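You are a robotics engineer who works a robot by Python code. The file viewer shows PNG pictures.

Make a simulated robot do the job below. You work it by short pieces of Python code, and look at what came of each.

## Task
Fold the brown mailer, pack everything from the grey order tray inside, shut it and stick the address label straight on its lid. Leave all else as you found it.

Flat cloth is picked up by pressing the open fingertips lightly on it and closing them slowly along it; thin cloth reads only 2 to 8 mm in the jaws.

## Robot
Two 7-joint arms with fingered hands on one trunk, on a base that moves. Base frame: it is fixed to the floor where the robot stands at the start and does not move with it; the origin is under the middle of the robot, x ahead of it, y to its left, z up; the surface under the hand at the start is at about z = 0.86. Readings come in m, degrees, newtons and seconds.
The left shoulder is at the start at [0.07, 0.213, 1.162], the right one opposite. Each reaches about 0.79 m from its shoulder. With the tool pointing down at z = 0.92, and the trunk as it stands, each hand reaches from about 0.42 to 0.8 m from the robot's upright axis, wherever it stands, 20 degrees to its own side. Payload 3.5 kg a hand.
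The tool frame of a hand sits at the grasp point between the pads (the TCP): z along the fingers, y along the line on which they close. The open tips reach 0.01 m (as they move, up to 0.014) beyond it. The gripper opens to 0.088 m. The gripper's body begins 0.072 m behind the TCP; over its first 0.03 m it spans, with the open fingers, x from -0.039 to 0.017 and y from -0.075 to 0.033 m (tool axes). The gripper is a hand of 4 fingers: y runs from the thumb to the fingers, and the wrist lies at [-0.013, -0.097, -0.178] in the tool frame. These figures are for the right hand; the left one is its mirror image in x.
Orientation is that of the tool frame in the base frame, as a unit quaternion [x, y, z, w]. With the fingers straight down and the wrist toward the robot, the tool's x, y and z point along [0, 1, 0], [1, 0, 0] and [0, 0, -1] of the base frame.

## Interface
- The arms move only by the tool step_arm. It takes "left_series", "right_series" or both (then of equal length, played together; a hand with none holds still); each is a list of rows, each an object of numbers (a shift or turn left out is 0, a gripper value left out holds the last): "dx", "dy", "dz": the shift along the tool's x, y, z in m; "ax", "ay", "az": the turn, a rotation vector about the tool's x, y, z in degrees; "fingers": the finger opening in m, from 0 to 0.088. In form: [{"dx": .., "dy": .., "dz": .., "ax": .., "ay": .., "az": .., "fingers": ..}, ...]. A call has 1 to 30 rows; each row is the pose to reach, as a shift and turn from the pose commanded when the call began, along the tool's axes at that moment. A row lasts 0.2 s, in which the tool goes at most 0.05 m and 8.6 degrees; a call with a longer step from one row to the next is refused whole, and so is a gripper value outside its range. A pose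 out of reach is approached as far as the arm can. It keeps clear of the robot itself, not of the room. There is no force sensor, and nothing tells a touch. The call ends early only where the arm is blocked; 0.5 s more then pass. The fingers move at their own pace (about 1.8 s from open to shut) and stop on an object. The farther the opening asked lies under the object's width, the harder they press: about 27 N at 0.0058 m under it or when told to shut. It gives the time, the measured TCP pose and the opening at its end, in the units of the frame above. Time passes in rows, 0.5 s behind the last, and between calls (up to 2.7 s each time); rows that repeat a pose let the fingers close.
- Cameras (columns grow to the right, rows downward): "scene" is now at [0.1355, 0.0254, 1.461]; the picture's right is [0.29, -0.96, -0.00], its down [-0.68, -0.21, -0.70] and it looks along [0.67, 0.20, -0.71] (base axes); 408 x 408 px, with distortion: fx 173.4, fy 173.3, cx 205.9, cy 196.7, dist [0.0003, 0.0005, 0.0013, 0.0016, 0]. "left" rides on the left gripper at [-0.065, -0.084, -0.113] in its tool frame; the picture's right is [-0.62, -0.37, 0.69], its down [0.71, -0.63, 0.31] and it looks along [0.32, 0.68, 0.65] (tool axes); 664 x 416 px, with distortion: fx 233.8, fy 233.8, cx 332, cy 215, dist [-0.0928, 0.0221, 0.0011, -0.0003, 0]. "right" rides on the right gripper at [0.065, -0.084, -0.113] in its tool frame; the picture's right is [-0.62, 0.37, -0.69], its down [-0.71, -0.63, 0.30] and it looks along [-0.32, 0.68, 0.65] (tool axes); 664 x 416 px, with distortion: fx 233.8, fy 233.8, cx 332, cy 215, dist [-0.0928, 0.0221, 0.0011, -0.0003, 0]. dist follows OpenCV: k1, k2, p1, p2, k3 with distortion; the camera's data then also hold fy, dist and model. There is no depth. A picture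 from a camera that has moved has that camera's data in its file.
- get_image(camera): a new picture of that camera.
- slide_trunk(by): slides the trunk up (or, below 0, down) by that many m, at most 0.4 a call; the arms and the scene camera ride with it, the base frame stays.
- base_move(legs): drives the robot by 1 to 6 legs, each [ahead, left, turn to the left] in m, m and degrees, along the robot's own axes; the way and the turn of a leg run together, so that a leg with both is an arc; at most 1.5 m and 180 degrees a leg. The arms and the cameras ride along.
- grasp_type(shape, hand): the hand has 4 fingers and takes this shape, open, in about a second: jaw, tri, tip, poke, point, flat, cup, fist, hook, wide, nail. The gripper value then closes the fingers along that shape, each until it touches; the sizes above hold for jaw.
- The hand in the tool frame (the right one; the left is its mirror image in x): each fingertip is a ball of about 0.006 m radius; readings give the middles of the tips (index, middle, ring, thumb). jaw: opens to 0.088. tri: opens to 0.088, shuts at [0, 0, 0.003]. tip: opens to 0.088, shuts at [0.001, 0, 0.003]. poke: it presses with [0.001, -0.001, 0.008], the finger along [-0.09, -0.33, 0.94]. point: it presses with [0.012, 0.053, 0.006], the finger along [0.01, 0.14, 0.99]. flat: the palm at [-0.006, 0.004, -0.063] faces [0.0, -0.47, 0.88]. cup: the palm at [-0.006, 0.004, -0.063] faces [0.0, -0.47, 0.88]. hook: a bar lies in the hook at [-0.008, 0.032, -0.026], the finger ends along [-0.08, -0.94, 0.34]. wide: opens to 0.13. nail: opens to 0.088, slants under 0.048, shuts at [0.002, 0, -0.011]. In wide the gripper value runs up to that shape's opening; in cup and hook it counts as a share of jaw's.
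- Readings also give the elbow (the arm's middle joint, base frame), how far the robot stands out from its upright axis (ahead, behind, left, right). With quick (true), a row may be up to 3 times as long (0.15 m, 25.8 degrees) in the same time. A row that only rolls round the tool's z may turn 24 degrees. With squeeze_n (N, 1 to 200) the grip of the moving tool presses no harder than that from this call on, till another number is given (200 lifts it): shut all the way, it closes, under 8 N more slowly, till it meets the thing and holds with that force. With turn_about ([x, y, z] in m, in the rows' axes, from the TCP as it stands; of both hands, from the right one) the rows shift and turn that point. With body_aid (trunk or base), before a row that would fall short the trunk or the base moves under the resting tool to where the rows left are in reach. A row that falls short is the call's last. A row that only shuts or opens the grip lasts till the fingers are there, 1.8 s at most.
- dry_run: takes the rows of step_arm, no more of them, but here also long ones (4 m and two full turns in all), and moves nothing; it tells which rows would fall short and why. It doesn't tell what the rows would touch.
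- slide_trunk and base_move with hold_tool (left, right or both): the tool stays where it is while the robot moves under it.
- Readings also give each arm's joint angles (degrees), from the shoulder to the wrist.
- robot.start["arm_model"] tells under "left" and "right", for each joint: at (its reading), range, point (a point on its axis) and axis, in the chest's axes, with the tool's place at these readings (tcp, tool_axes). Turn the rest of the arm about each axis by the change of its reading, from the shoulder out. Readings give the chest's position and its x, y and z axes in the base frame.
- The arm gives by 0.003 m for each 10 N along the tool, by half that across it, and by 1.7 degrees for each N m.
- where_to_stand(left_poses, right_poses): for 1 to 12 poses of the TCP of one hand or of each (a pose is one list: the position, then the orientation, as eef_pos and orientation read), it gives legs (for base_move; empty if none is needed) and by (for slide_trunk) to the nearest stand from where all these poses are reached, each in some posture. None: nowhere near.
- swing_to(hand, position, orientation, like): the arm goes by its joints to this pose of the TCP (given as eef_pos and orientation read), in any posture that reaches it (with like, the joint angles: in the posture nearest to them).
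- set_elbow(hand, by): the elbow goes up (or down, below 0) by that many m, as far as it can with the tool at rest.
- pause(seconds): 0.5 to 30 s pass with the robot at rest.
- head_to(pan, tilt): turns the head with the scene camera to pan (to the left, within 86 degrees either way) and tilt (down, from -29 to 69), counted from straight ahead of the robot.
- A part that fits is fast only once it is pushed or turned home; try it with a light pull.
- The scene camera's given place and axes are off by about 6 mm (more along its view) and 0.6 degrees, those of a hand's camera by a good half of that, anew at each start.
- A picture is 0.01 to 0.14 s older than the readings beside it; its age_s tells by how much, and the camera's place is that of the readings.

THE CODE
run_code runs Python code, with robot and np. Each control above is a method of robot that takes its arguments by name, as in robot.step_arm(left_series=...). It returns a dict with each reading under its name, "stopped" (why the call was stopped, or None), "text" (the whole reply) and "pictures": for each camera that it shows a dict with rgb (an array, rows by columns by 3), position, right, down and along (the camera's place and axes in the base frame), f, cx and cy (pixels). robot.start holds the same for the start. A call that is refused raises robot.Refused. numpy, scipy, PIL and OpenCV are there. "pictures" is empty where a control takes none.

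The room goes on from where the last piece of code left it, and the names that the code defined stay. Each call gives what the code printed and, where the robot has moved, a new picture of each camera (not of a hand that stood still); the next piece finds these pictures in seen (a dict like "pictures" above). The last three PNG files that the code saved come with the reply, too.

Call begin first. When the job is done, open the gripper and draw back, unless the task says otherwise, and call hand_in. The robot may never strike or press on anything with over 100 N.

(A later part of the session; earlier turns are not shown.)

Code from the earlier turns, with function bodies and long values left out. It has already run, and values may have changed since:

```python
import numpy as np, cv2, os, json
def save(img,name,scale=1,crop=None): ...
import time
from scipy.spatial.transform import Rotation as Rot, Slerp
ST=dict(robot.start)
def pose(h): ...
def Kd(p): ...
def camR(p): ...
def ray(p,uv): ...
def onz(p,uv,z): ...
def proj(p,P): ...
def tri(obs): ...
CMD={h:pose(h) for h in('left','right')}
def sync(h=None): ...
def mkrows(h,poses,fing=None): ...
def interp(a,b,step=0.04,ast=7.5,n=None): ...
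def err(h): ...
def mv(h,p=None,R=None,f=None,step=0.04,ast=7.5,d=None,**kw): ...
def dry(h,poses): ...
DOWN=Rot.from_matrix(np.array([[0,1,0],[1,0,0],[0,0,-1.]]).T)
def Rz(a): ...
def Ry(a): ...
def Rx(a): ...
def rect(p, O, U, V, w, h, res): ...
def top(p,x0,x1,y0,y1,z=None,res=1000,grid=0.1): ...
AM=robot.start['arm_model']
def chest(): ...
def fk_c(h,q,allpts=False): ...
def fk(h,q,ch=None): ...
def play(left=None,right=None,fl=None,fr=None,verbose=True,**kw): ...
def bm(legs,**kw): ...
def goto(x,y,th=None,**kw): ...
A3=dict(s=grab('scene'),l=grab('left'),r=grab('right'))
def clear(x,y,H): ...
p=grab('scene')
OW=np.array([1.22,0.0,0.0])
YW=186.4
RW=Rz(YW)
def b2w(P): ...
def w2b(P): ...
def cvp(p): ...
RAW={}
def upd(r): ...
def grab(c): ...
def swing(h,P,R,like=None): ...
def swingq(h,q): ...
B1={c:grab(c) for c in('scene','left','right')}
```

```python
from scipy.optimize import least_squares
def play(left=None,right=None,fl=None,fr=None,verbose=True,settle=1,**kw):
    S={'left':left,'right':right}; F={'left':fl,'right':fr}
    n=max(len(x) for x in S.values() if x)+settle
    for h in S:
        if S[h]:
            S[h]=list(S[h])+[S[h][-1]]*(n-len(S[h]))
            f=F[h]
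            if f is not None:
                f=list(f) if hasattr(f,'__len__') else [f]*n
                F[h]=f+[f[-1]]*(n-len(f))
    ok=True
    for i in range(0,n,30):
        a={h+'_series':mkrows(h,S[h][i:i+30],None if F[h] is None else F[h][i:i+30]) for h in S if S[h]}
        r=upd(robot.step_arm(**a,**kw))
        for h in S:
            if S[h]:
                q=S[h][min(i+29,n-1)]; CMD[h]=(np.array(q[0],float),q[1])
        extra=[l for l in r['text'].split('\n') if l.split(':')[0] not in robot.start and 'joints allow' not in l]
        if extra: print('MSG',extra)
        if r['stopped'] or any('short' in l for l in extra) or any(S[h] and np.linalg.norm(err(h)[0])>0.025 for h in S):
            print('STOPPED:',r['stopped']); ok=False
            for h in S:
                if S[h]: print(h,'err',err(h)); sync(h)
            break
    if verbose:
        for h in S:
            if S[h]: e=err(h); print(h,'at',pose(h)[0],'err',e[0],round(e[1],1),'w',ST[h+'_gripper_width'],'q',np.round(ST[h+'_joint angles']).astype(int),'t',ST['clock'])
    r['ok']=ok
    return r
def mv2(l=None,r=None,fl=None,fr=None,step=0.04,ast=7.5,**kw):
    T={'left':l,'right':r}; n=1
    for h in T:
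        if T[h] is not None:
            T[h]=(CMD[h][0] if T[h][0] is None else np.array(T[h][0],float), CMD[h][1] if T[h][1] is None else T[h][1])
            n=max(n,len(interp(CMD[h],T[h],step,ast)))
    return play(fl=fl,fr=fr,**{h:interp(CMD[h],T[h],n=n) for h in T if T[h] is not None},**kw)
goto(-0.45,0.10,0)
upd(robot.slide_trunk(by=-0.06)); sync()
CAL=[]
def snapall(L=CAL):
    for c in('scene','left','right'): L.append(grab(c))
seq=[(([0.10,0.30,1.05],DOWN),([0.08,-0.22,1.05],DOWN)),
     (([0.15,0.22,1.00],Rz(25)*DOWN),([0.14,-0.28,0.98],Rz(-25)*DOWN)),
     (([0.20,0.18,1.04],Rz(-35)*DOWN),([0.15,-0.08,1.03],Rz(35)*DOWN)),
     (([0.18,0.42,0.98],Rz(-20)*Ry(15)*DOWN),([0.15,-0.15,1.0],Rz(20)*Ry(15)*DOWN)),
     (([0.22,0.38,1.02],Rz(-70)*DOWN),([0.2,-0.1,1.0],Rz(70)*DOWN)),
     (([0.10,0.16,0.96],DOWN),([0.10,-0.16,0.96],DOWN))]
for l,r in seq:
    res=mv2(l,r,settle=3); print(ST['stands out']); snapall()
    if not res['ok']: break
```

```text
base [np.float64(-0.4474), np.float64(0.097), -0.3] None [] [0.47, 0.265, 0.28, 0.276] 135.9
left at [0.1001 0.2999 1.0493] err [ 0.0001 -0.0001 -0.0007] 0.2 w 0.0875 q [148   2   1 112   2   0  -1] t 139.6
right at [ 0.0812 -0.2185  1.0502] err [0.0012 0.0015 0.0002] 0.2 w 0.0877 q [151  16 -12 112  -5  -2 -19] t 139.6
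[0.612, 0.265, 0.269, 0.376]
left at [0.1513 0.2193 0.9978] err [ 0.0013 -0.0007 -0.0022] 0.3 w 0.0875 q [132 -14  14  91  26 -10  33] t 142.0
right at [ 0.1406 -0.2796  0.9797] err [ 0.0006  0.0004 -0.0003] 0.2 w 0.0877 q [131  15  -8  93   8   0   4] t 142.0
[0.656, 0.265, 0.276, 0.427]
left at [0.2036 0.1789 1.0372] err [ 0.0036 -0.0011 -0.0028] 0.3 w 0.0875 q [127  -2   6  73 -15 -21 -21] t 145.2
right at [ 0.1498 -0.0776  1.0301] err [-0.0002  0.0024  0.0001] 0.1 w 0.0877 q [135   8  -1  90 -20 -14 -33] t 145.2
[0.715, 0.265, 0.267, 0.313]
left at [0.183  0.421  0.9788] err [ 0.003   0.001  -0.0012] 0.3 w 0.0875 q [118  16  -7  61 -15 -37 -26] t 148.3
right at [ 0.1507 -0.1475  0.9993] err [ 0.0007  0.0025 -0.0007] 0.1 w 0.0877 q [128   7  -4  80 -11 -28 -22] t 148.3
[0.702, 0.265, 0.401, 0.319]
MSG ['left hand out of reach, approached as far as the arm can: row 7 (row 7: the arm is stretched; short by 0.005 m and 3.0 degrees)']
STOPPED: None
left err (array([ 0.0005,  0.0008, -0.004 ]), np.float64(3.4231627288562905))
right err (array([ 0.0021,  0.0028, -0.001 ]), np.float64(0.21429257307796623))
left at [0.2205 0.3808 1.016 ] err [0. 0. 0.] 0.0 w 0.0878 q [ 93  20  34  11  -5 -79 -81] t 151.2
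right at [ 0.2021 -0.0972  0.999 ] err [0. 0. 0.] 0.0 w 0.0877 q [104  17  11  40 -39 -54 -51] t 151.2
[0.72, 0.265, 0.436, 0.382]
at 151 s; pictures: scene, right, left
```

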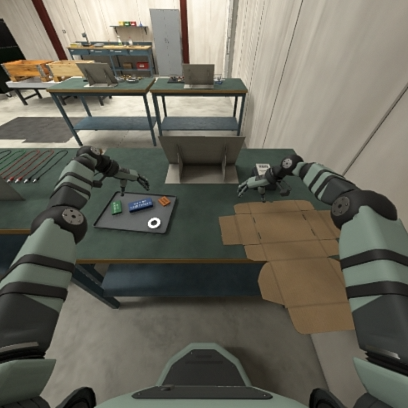

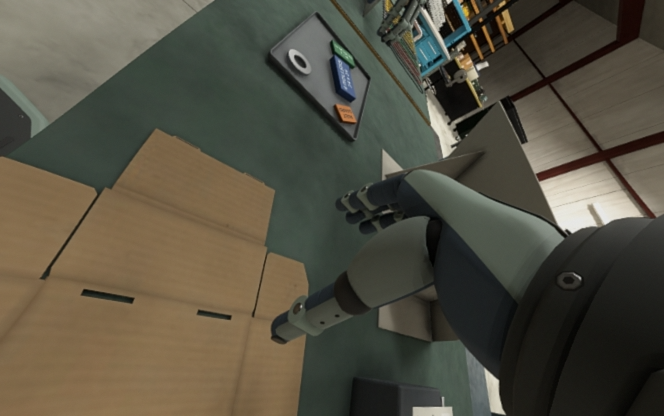

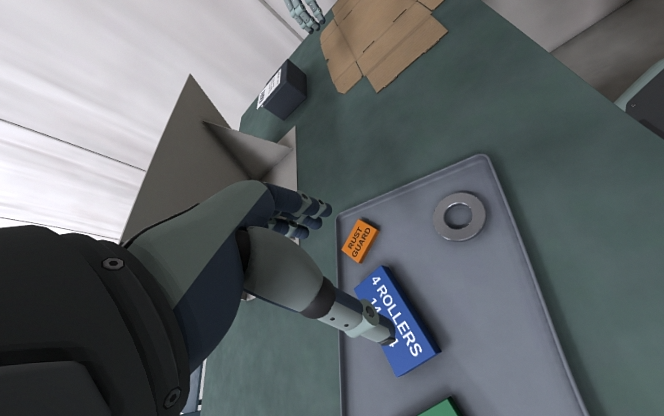

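```python
for l,r in [(([0.10,0.16,0.96],DOWN),([0.10,-0.16,0.96],DOWN)),(([0.05,0.22,1.08],Rz(-15)*Ry(15)*DOWN),([0.05,-0.12,1.08],Rz(15)*Ry(15)*DOWN))]:
    res=mv2(l,r,settle=3); snapall()
sift=cv2.SIFT_create(contrastThreshold=0.008)
def handmask(c):
    m=np.full((416,664),255,np.uint8)
    poly=np.array([(330,195),(410,163),(480,185),(570,225),(664,210),(664,416),(490,416),(480,360),(430,295),(350,322),(275,352),(262,325),(345,260),(355,230)])
    if c=='left': poly=np.array([(340,205),(260,172),(190,198),(120,238),(0,218),(0,416),(195,416),(200,368),(248,302),(310,325),(392,352),(404,325),(330,268),(318,238)])
    cv2.fillPoly(m,[poly],0); return cv2.erode(m,np.ones((9,9),np.uint8))
for p in CAL:
    g=cv2.cvtColor(p['rgb'],cv2.COLOR_RGB2GRAY); g=cv2.resize(g,None,fx=2,fy=2,interpolation=cv2.INTER_CUBIC)
    m=None if p['cam']=='scene' else cv2.resize(handmask(p['cam']),None,fx=2,fy=2,interpolation=cv2.INTER_NEAREST)
    k,d=sift.detectAndCompute(g,m); p['kp']=(np.array([x.pt for x in k])-0.25+0.5)/2-0.5; p['des']=d
    p['nrm']=ray(p,p['kp'])@camR(p)
M=[];bf=cv2.BFMatcher()
for i in range(len(CAL)):
    for j in range(i+1,len(CAL)):
        a,b=CAL[i],CAL[j]
        if a['cam']=='scene' and (b['cam']=='scene' or i>0): continue
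        if b['cam']=='scene' and j>0: continue
        mm=[m for m,n in bf.knnMatch(a['des'],b['des'],k=2) if m.distance<0.75*n.distance]
        if not mm: continue
        ia=np.array([m.queryIdx for m in mm]);ib=np.array([m.trainIdx for m in mm])
        va=a['nrm'][ia]@camR(a).T; vb=b['nrm'][ib]@camR(b).T; t=b['position']-a['position']
        n=np.cross(t,va); n/=np.linalg.norm(n,axis=1,keepdims=True); e=np.abs((n*vb).sum(1))
        ok=e<0.05
        M+= [(i,j,x,y) for x,y in zip(ia[ok],ib[ok])]
M=np.array(M); print(len(M))
from collections import Counter
print(Counter((CAL[i]['cam'],CAL[j]['cam']) for i,j,_,_ in M))
CI={'left':0,'right':1,'scene':2}
NA=np.array([CAL[i]['nrm'][x] for i,j,x,y in M]);NB=np.array([CAL[j]['nrm'][y] for i,j,x,y in M])
R0s=np.array([camR(p) for p in CAL]);T0s=np.array([p['position'] for p in CAL]);cid=np.array([CI[p['cam']] for p in CAL])
def cams(x):
    dR=Rot.from_rotvec(x.reshape(3,6)[:,:3]).as_matrix(); dt=x.reshape(3,6)[:,3:]
    return R0s@dR[cid], T0s+np.einsum('nij,nj->ni',R0s,dt[cid])
def epi(x):
    R,T=cams(x); va=np.einsum('nij,nj->ni',R[M[:,0]],NA); vb=np.einsum('nij,nj->ni',R[M[:,1]],NB); t=T[M[:,1]]-T[M[:,0]]
    na=np.cross(t,va); nb=np.cross(t,vb)
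    return (na*vb).sum(1)/np.sqrt((na**2).sum(1)+(nb**2).sum(1))*234
sig=np.array([0.006]*3+[0.0035]*3+[0.006]*3+[0.0035]*3+[0.01]*3+[0.006]*3)
def resid(x): return np.r_[epi(x)/0.5,x/sig]
x=np.zeros(18); print('before',np.median(np.abs(epi(x))))
for fs in (4,2,1): x=least_squares(resid,x,loss='cauchy',f_scale=fs,x_scale=sig).x
print('after',np.median(np.abs(epi(x)))); print(np.degrees(x.reshape(3,6)[:,:3]),x.reshape(3,6)[:,3:])
XCAL=x.copy()
```

```text
left at [0.0971 0.1603 0.9609] err [-0.0029  0.0003  0.0009] 0.3 w 0.0878 q [119  10  47 102  47  16   0] t 154.9
right at [ 0.0983 -0.1609  0.9613] err [-0.0017 -0.0009  0.0013] 0.3 w 0.0877 q [134   9  -4 109  -4  12 -11] t 154.9
left at [0.0447 0.219  1.0806] err [-0.0053 -0.001   0.0006] 0.1 w 0.0878 q [138  25  49 107  50 -16 -24] t 156.9
right at [ 0.0477 -0.1235  1.0784] err [-0.0023 -0.0035 -0.0016] 0.4 w 0.088 q [154   4  -4 109  -6 -24 -18] t 156.9
3968
Counter({('right', 'right'): 1365, ('left', 'left'): 1110, ('left', 'right'): 708, ('right', 'left'): 282, ('scene', 'left'): 261, ('scene', 'right'): 242})
before 0.88744688335884
after 0.46587404975075625
[[ 0.5672 -0.2181  0.246 ]
 [-0.0438 -0.0149  0.367 ]
 [-0.1098  0.6177 -0.3573]] [[-0.0003 -0.0007 -0.0036]
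 [-0.0006  0.0036  0.0016]
 [-0.0014  0.0009  0.0096]]
at 157 s; pictures: scene, right, left
```

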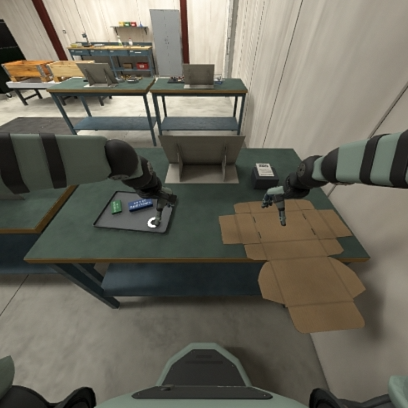

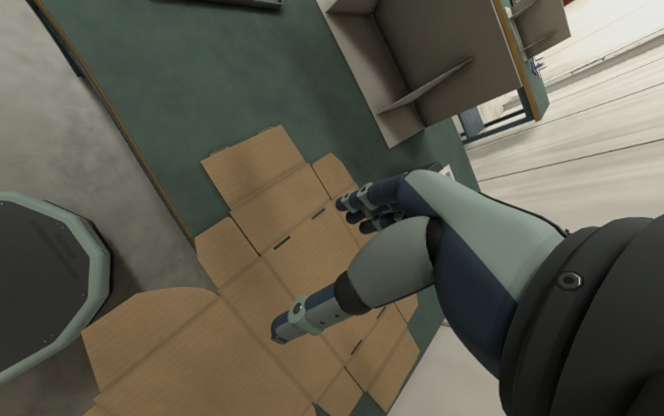

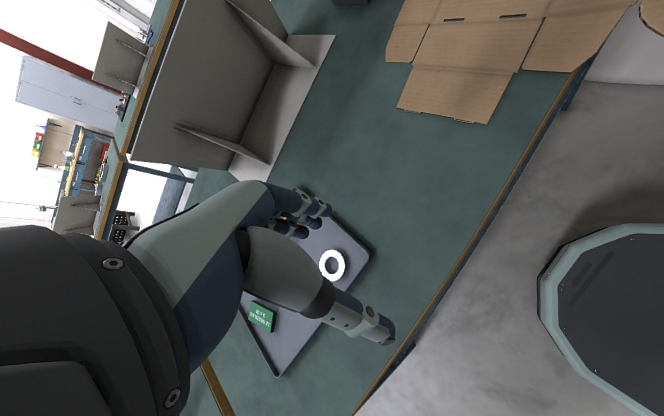

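```python
def calib(p):
    if p.get('cal'): return p
    x=XCAL.reshape(3,6)[CI[p['cam']]]; R=camR(p); p['raw']=(R,p['position'].copy())
    p['position']=p['position']+R@x[3:]; R=R@Rot.from_rotvec(x[:3]).as_matrix()
    p['right'],p['down'],p['along']=R[:,0],R[:,1],R[:,2]; p['cal']=True; return p
_grab=grab
def grab(c): return calib(_grab(c))
for p in CAL: calib(p)
e=np.abs(epi(XCAL)); Xs=[]
for (i,j,a,b),ee in zip(M,e):
    if ee<0.7 and np.linalg.norm(CAL[i]['position']-CAL[j]['position'])>0.08:
        X,_=tri([(CAL[i],CAL[i]['kp'][a]),(CAL[j],CAL[j]['kp'][b])]); Xs.append(X)
Xs=np.array(Xs)
s=(Xs[:,0]>0.02)&(Xs[:,0]<0.42)&(Xs[:,1]>0.05)&(Xs[:,1]<0.23)&(abs(Xs[:,2]-0.854)<0.02); print('table',s.sum(),np.percentile(Xs[s,2],[25,50,75]))
s=(Xs[:,0]>0.08)&(Xs[:,0]<0.25)&(Xs[:,1]<0.03)&(Xs[:,1]>-0.5)&(abs(Xs[:,2]-0.854)<0.02); print('blank',s.sum(),np.percentile(Xs[s,2],[25,50,75]))
def mark(p,P,col=(255,0,0),scale=2,im=None,r=3):
    if im is None: im=cv2.resize(p['rgb'],None,fx=scale,fy=scale,interpolation=cv2.INTER_CUBIC)
    for u in proj(p,P):
        if np.isfinite(u).all() and abs(u).max()<5000: cv2.circle(im,(int((u[0]+.5)*scale),int((u[1]+.5)*scale)),r,col,1,cv2.LINE_AA)
    return im
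def tipsW(h,p=None):
    P,R=pose(h) if p is None else p['poses'][h]; T=np.array(ST[h+'_fingertips']) if p is None else p['tips'][h]
    return P+R.apply(T)
save(np.hstack([mark(CAL[-2],tipsW('left',CAL[-2]),scale=4,r=8)[600:1500,1000:1700],mark(CAL[-1],tipsW('right',CAL[-1]),scale=4,r=8)[600:1500,1000:1700]]),'a.png')
save(top(CAL[-1],-0.24,0.38,-0.56,0.08,z=0.857,res=2000,grid=0.05),'b.png')
save(top(CAL[14],-0.04,0.36,-0.36,0.08,z=0.857,res=3000,grid=0.05),'c.png')
```

```text
table 3 [0.8571 0.858  0.859 ]
blank 431 [0.8602 0.8622 0.8638]
at 157 s; pictures: a.png, b.png, c.png
```

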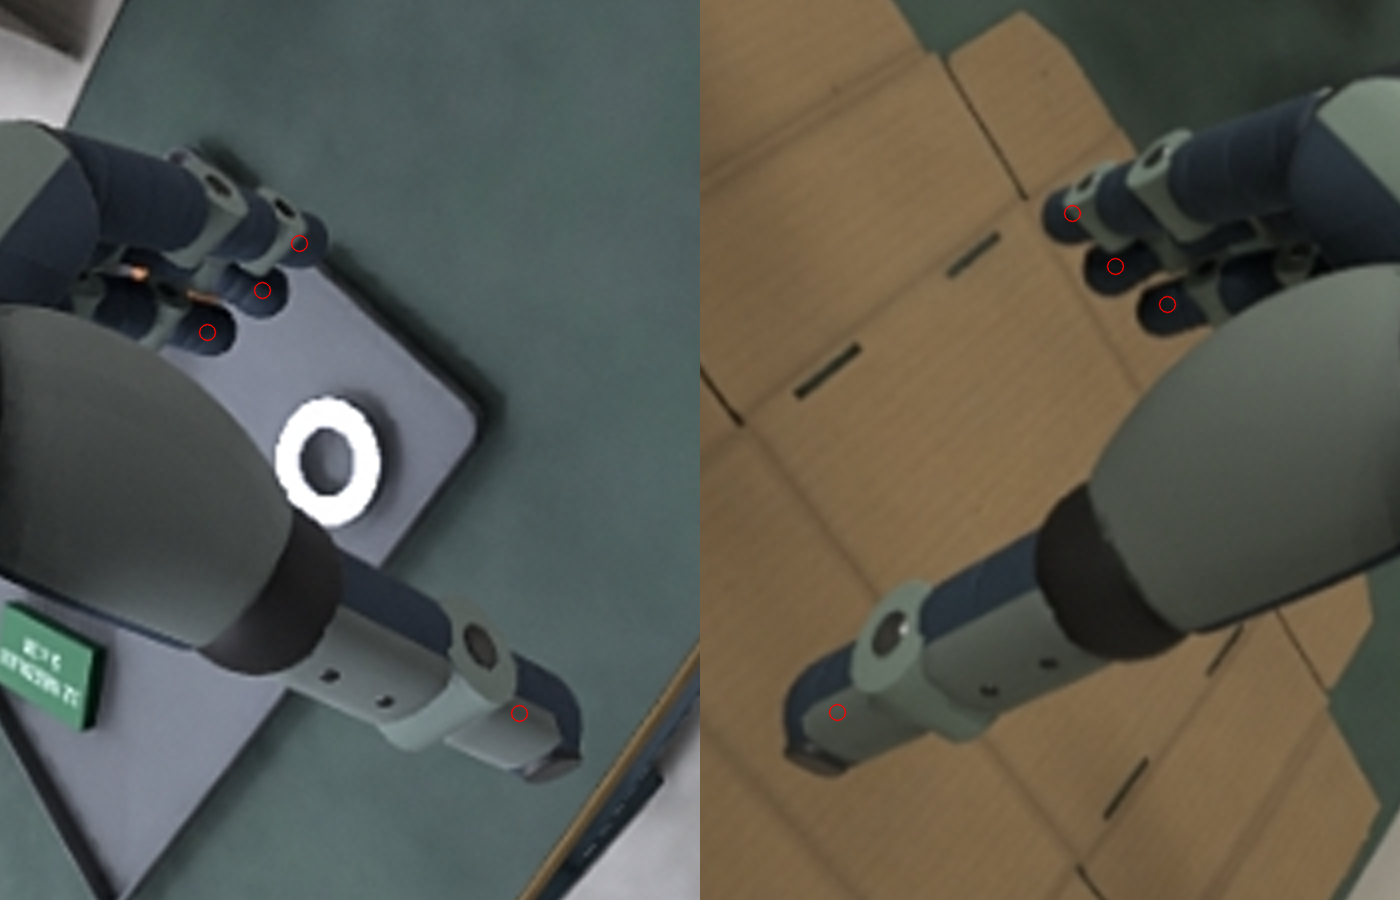

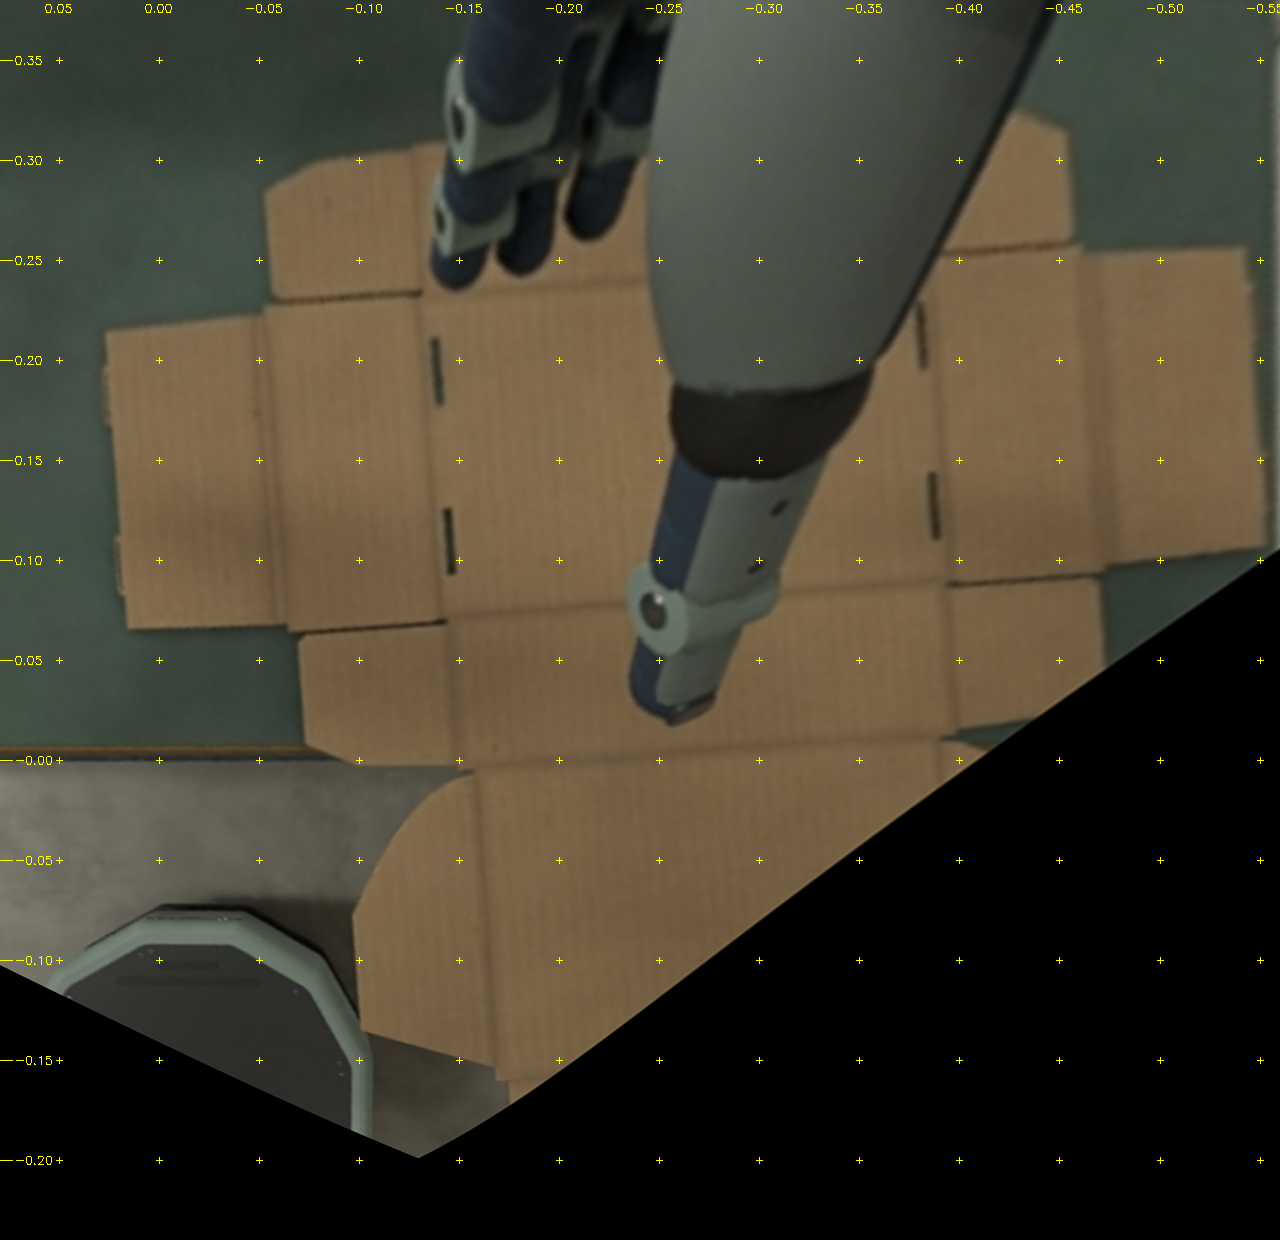

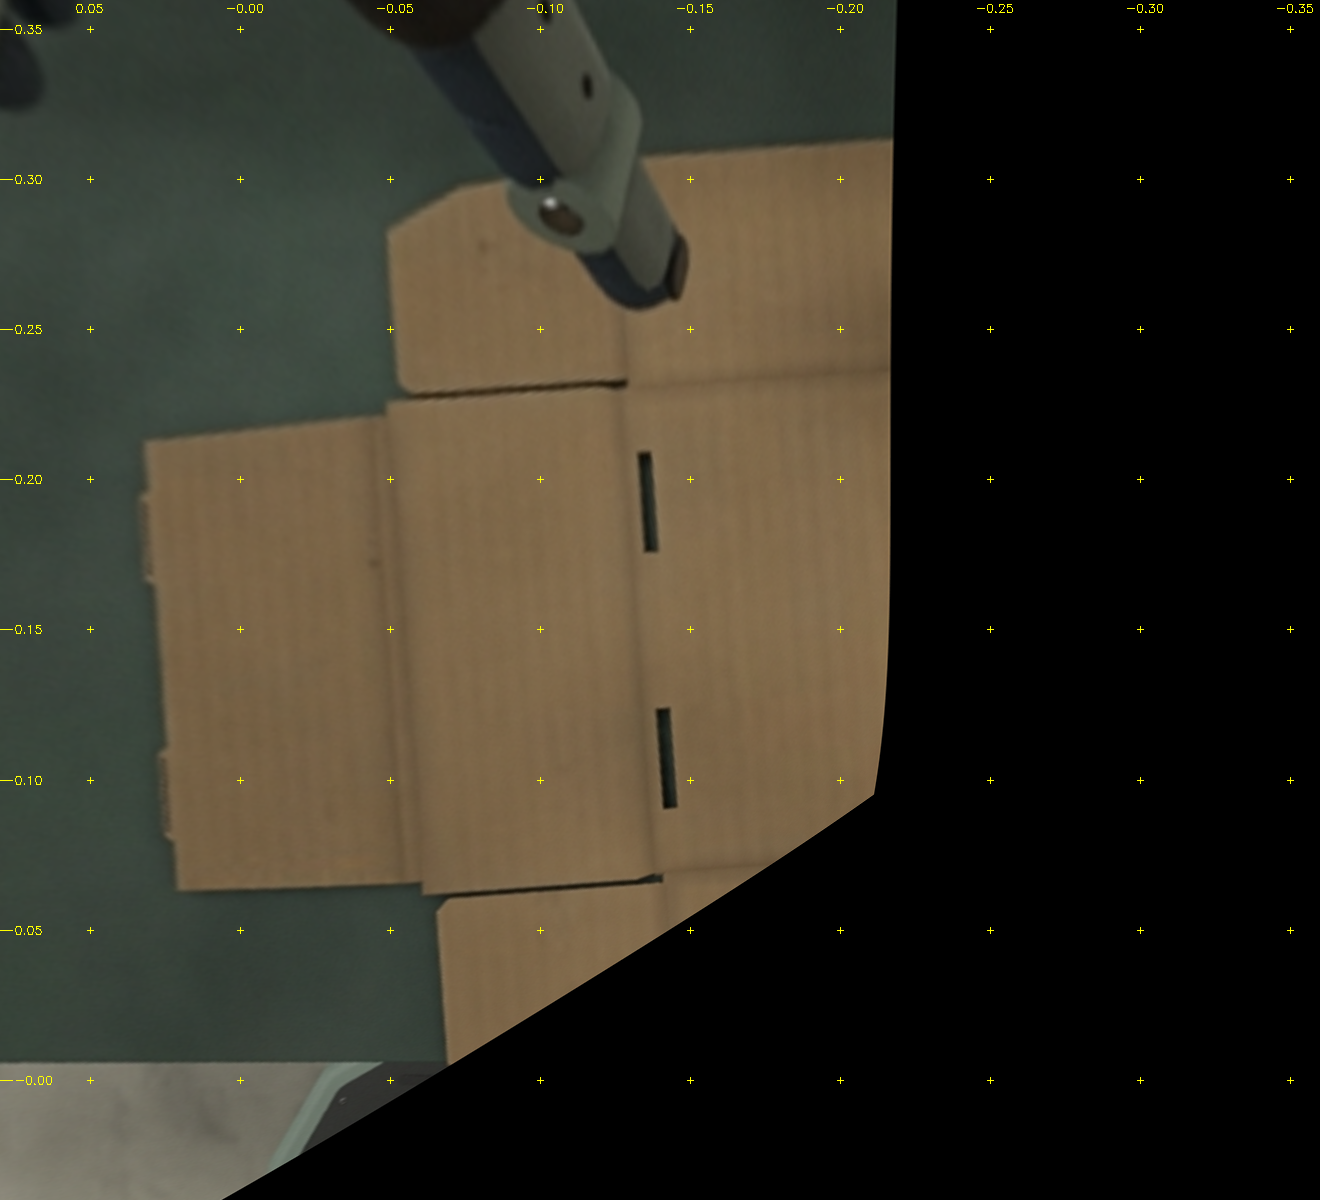

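```python
ZT=0.859
def topf(p,C,yaw,x0,x1,y0,y1,z,res=2000,grid=0.02):
    R=Rz(yaw); O=np.array([C[0],C[1],z])+R.apply([x1,y1,0])
    im=rect(p,O,R.apply([0,-1,0]),R.apply([-1,0,0]),y1-y0,x1-x0,res).copy()
    if grid:
        xs=np.arange(np.ceil(x0/grid)*grid,x1,grid); ys=np.arange(np.ceil(y0/grid)*grid,y1,grid)
        for x in xs:
            v=int(round((x1-x)*res)); cv2.putText(im,'%d'%round(x*1000),(2,v+4),0,0.4,(255,255,0),1)
            for y in ys: cv2.drawMarker(im,(int(round((y1-y)*res)),v),(255,255,0),cv2.MARKER_CROSS,3,1)
        for y in ys: cv2.putText(im,'%d'%round(y*1000),(int((y1-y)*res)-12,12),0,0.35,(255,255,0),1)
    return im
BC=np.array([0.158,-0.259]); BY=4.0
save(topf(CAL[14],BC,BY,-0.2,0.17,0.0,0.3,0.862,3000),'a.png')
save(topf(CAL[2],BC,BY,-0.4,0.17,-0.3,0.3,0.862,2000),'b.png')
b=dict(B1['right']); b['cam']='right'; calib(b)
save(topf(b,BC,BY,-0.4,0.17,-0.3,0.3,0.862,2000),'c.png')
```

```text
at 157 s; pictures: a.png, b.png, c.png
```

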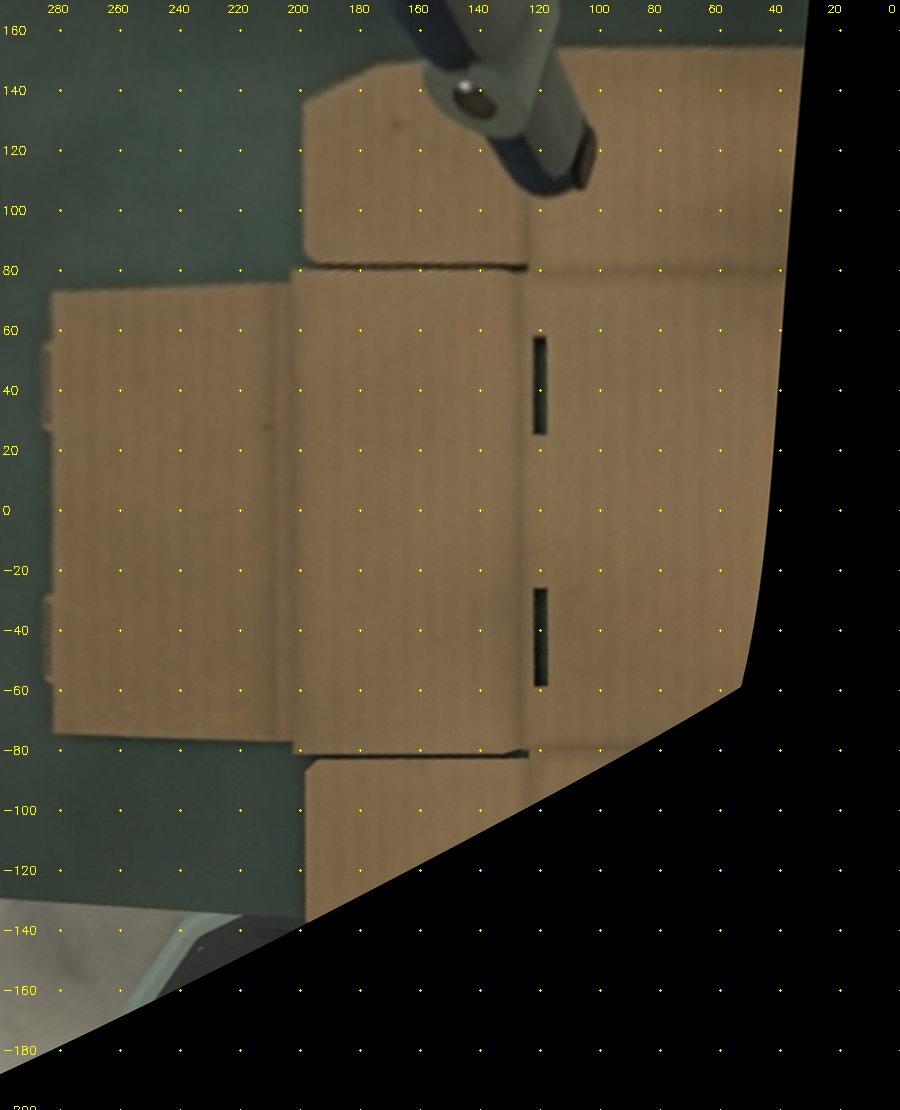

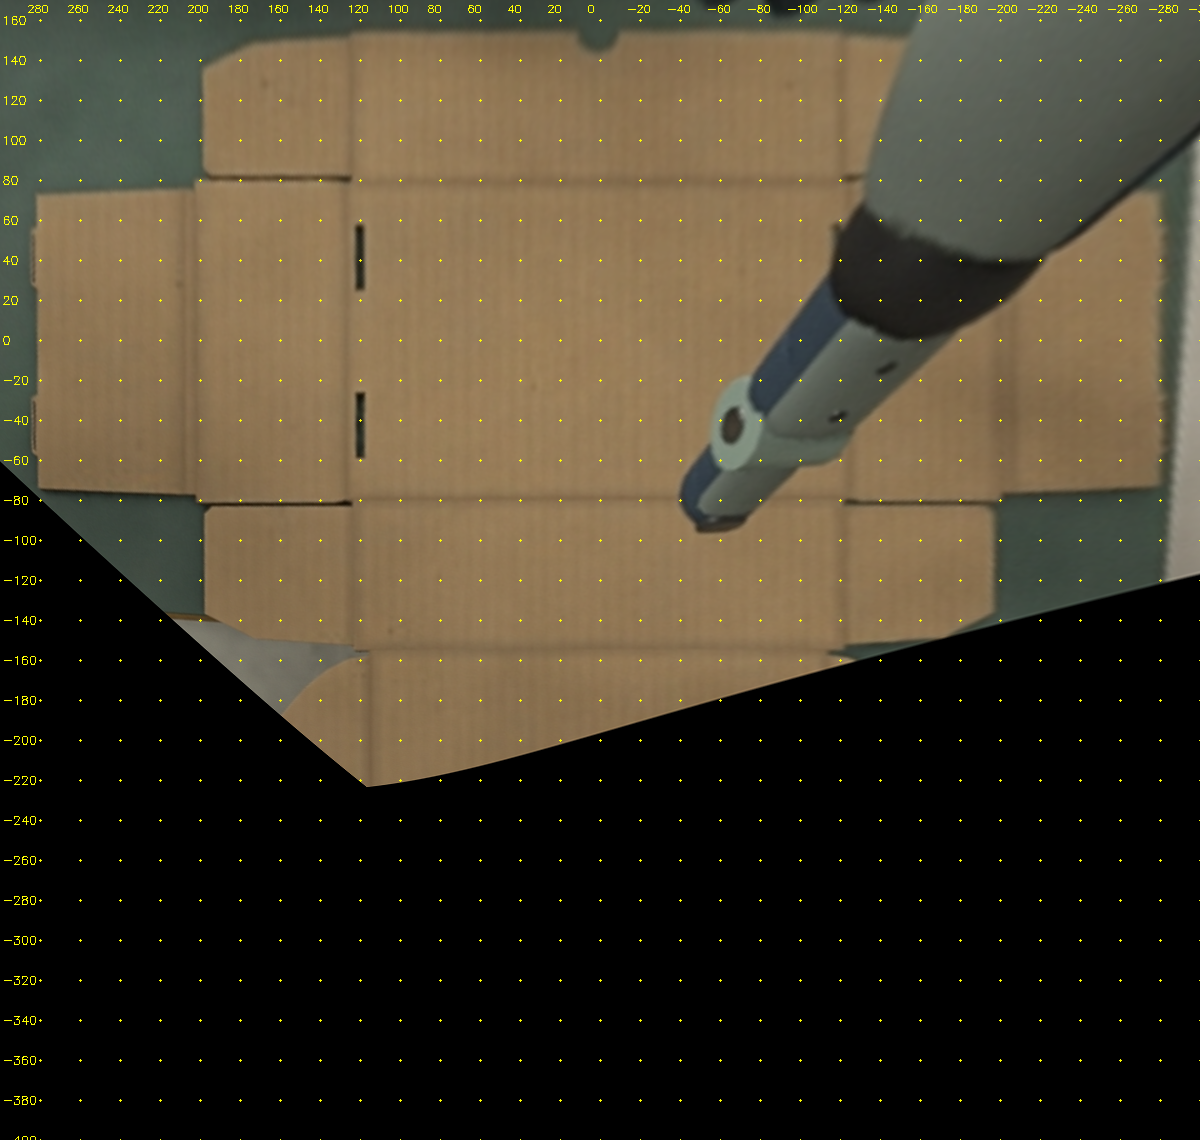

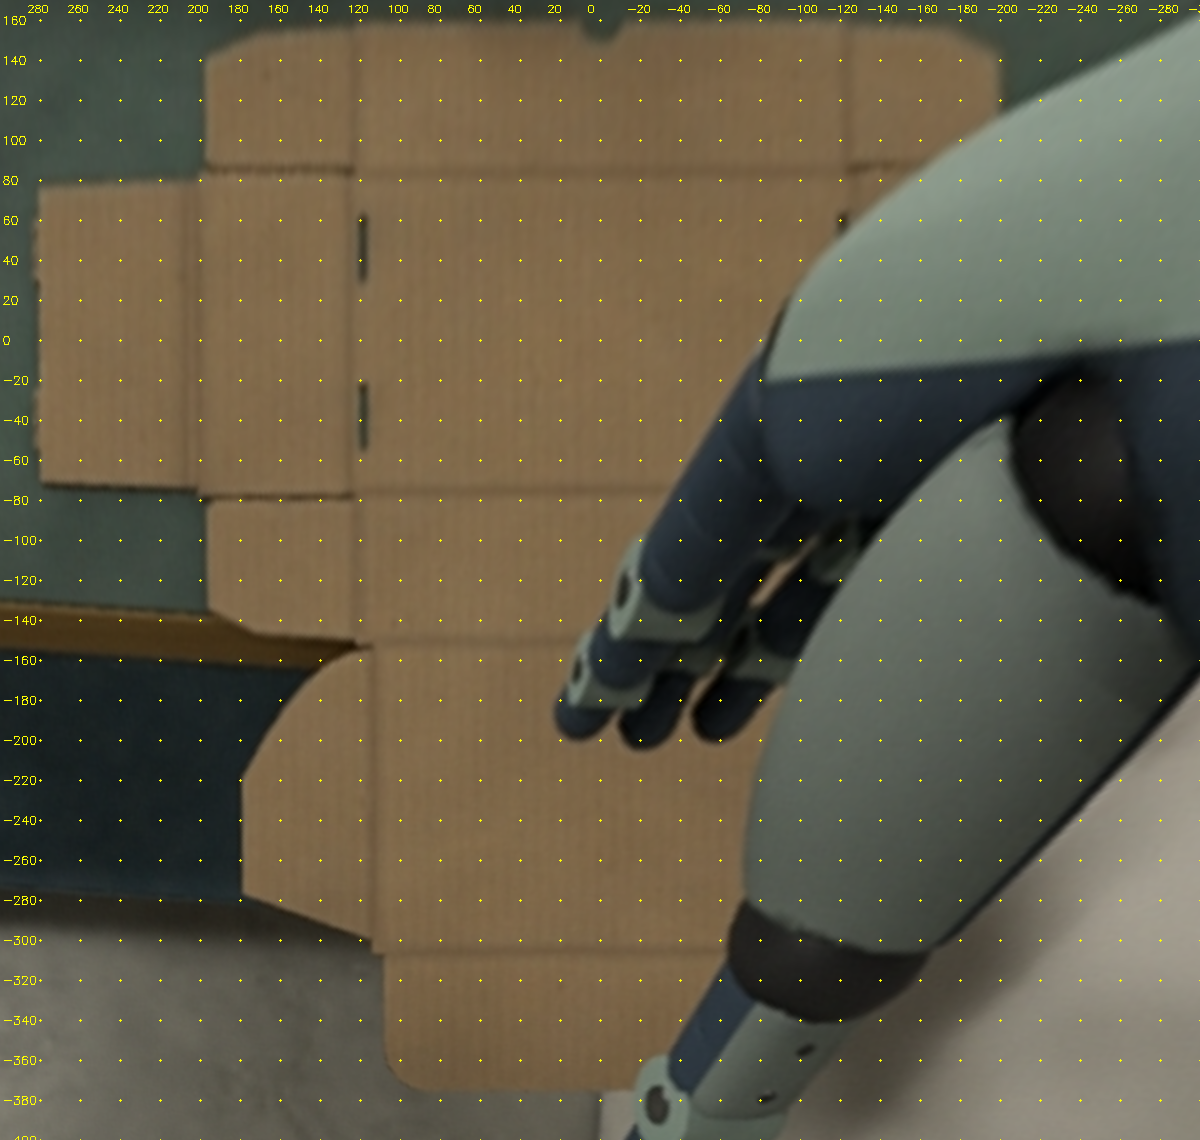

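```python
TH=0.0025
def mir(poly,sx=1,sy=1): return [(x*sx,y*sy) for x,y in poly]
PAN={}
def addp(n,par,poly,hp=None,out=None):
    PAN[n]=dict(par=par,poly=np.array([(x,y,0) for x,y in poly])/1000.,hp=None if hp is None else np.array([hp[0],hp[1],0])/1000.,
                out=None if out is None else np.array([out[0],out[1],0.]))
addp('base',None,[(-79.5,-125.5),(79.5,-125.5),(79.5,125.5),(-79.5,125.5)])
addp('F','base',[(79.5,-122.5),(154.5,-122.5),(154.5,-10),(146,0),(154.5,10),(154.5,122.5),(79.5,122.5)],(79.5,0),(1,0))
addp('B','base',mir([(79.5,-122.5),(154.5,-122.5),(154.5,122.5),(79.5,122.5)],-1),(-79.5,0),(-1,0))
ear=[(82.5,122.5),(152,122.5),(149,172),(136,197.5),(86,197.5),(82.5,194)]
for s,sn in((1,'p'),(-1,'m')):
    addp('eF'+sn,'F',mir(ear,1,s),(0,122.5*s),(0,s)); addp('eB'+sn,'B',mir(ear,-1,s),(0,122.5*s),(0,s))
    addp('S'+sn,'base',mir([(-80.5,125.5),(80.5,125.5),(80.5,201.5),(-80.5,201.5)],1,s),(0,125.5*s),(0,s))
    addp('R'+sn,'S'+sn,mir([(-77,201.5),(77,201.5),(77,208),(-77,208)],1,s),(0,201.5*s),(0,s))
    addp('I'+sn,'R'+sn,mir([(-77,208),(77,208),(73.5,281),(57,281),(56,284),(28,284),(27,281),(-27,281),(-28,284),(-56,284),(-57,281),(-73.5,281)],1,s),(0,208*s),(0,s))
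addp('L','B',[(-154.5,-113.5),(-310,-113.5),(-310,113.5),(-154.5,113.5)],(-154.5,0),(-1,0))
for s,sn in((1,'p'),(-1,'m')):
    addp('D'+sn,'L',mir([(-158,113.5),(-162,130),(-176,150),(-198,167),(-224,179),(-282,179),(-304,113.5)],1,s),(0,113.5*s),(0,s))
addp('T','L',[(-310,-108),(-362,-108),(-375,-102),(-380,-90),(-380,90),(-375,102),(-362,108),(-310,108)],(-310,0),(-1,0))
BOX=dict(x=0.158,y=-0.258,yaw=4.0,z=0.8615,rx=0.,ry=0.,**{n:0. for n in PAN if n!='base'})
def frames(S):
    F={}
    for n,p in PAN.items():
        if p['par'] is None: F[n]=((Rz(S['yaw'])*Rx(S['rx'])*Ry(S['ry'])).as_matrix(),np.array([S['x'],S['y'],S['z']]))
        else:
            Rp,tp=F[p['par']]; ax=np.cross(p['out'],[0,0,1]); Rl=Rot.from_rotvec(ax*np.radians(S[n])).as_matrix()
            F[n]=(Rp@Rl,tp+Rp@(p['hp']-Rl@p['hp']))
    return F
def pt(n,x,y,z=0,S=None):
    R,t=frames(S or BOX)[n]; return R@np.array([x,y,z])/1000.+t
def polyW(n,F): R,t=F[n]; return PAN[n]['poly']@R.T+t
def dens(P,st=0.005):
    out=[]
    for a,b in zip(P,np.roll(P,-1,0)):
        k=max(1,int(np.linalg.norm(b-a)/st)); out+=[a+(b-a)*i/k for i in range(k)]
    return np.array(out)
def over(p,S=None,scale=2,names=None,col=(0,255,255)):
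    im=cv2.resize(p['rgb'],None,fx=scale,fy=scale,interpolation=cv2.INTER_CUBIC); F=frames(S or BOX)
    for n in (names if names is not None else PAN):
        P=dens(polyW(n,F),0.004); c=(P-p['position'])@camR(p); uv=proj(p,P)
        for u,cc in zip(uv,c):
            if cc[2]>0.01 and np.hypot(cc[0],cc[1])/cc[2]<2.1 and np.isfinite(u).all():
                cv2.circle(im,(int((u[0]+.5)*scale),int((u[1]+.5)*scale)),1,col,-1)
    return im
def ik(h,P,R,q0=None,ch=None,pref=None,it=80):
    c,C=ch or chest(); Pc=C.T@(np.array(P)-c); Mc=C.T@R.as_matrix()
    lim=np.array(AM[h]['range'],float); q=np.array(ST[h+'_joint angles'] if q0 is None else q0,float)
    for i in range(it):
        p,Mx,pts,ax=fk_c(h,q,True)
        e=np.r_[Pc-p,0.25*Rot.from_matrix(Mc@Mx.T).as_rotvec()]
        J=np.vstack([np.cross(ax,p-pts).T,0.25*ax.T])
        m=np.minimum(q-lim[:,0],lim[:,1]-q); g=np.where(m<25,np.sign(lim.mean(1)-q)*(25-m)/25,0)*0.04
        if pref is not None: g=g+np.radians(np.array(pref)-q)*0.03
        w=np.ones(7)
        for _ in range(2):
            Jw=J*w; Ji=Jw.T@np.linalg.inv(Jw@Jw.T+1e-4*np.eye(6)); dq=Ji@e+(np.eye(7)-Ji@Jw)@(g*w)*(i<it-12)
            bad=((q<=lim[:,0]+1e-6)&(dq<0))|((q>=lim[:,1]-1e-6)&(dq>0))
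            if not bad.any(): break
            w[bad]=0
        dq=np.degrees(dq); dq*=min(1,12/max(1e-9,abs(dq).max())); q=np.clip(q+dq,lim[:,0],lim[:,1])
    p,Mx=fk_c(h,q); e=np.linalg.norm(Pc-p)+0.25*Rot.from_matrix(Mc@Mx.T).magnitude()
    return q,e,np.minimum(q-lim[:,0],lim[:,1]-q).min()
def ori(z,y):
    z=np.array(z,float); z/=np.linalg.norm(z); y=np.array(y,float); y-=z*(y@z); y/=np.linalg.norm(y)
    return Rot.from_matrix(np.stack([np.cross(y,z),y,z],1))
t=time.time(); print(ik('right',[0.1,-0.1,0.9],DOWN),time.time()-t)
save(over(CAL[14]),'a.png'); save(over(CAL[-2]),'b.png'); save(over(CAL[-3],scale=3),'c.png')
```

```text
(array([122.9063,   1.8156,   3.056 , 104.934 ,   2.8801,  19.0193,  -1.384 ]), np.float64(2.1833905628737434e-16), np.float64(24.81561786102382)) 0.07074642181396484
at 157 s; pictures: a.png, b.png, c.png
```

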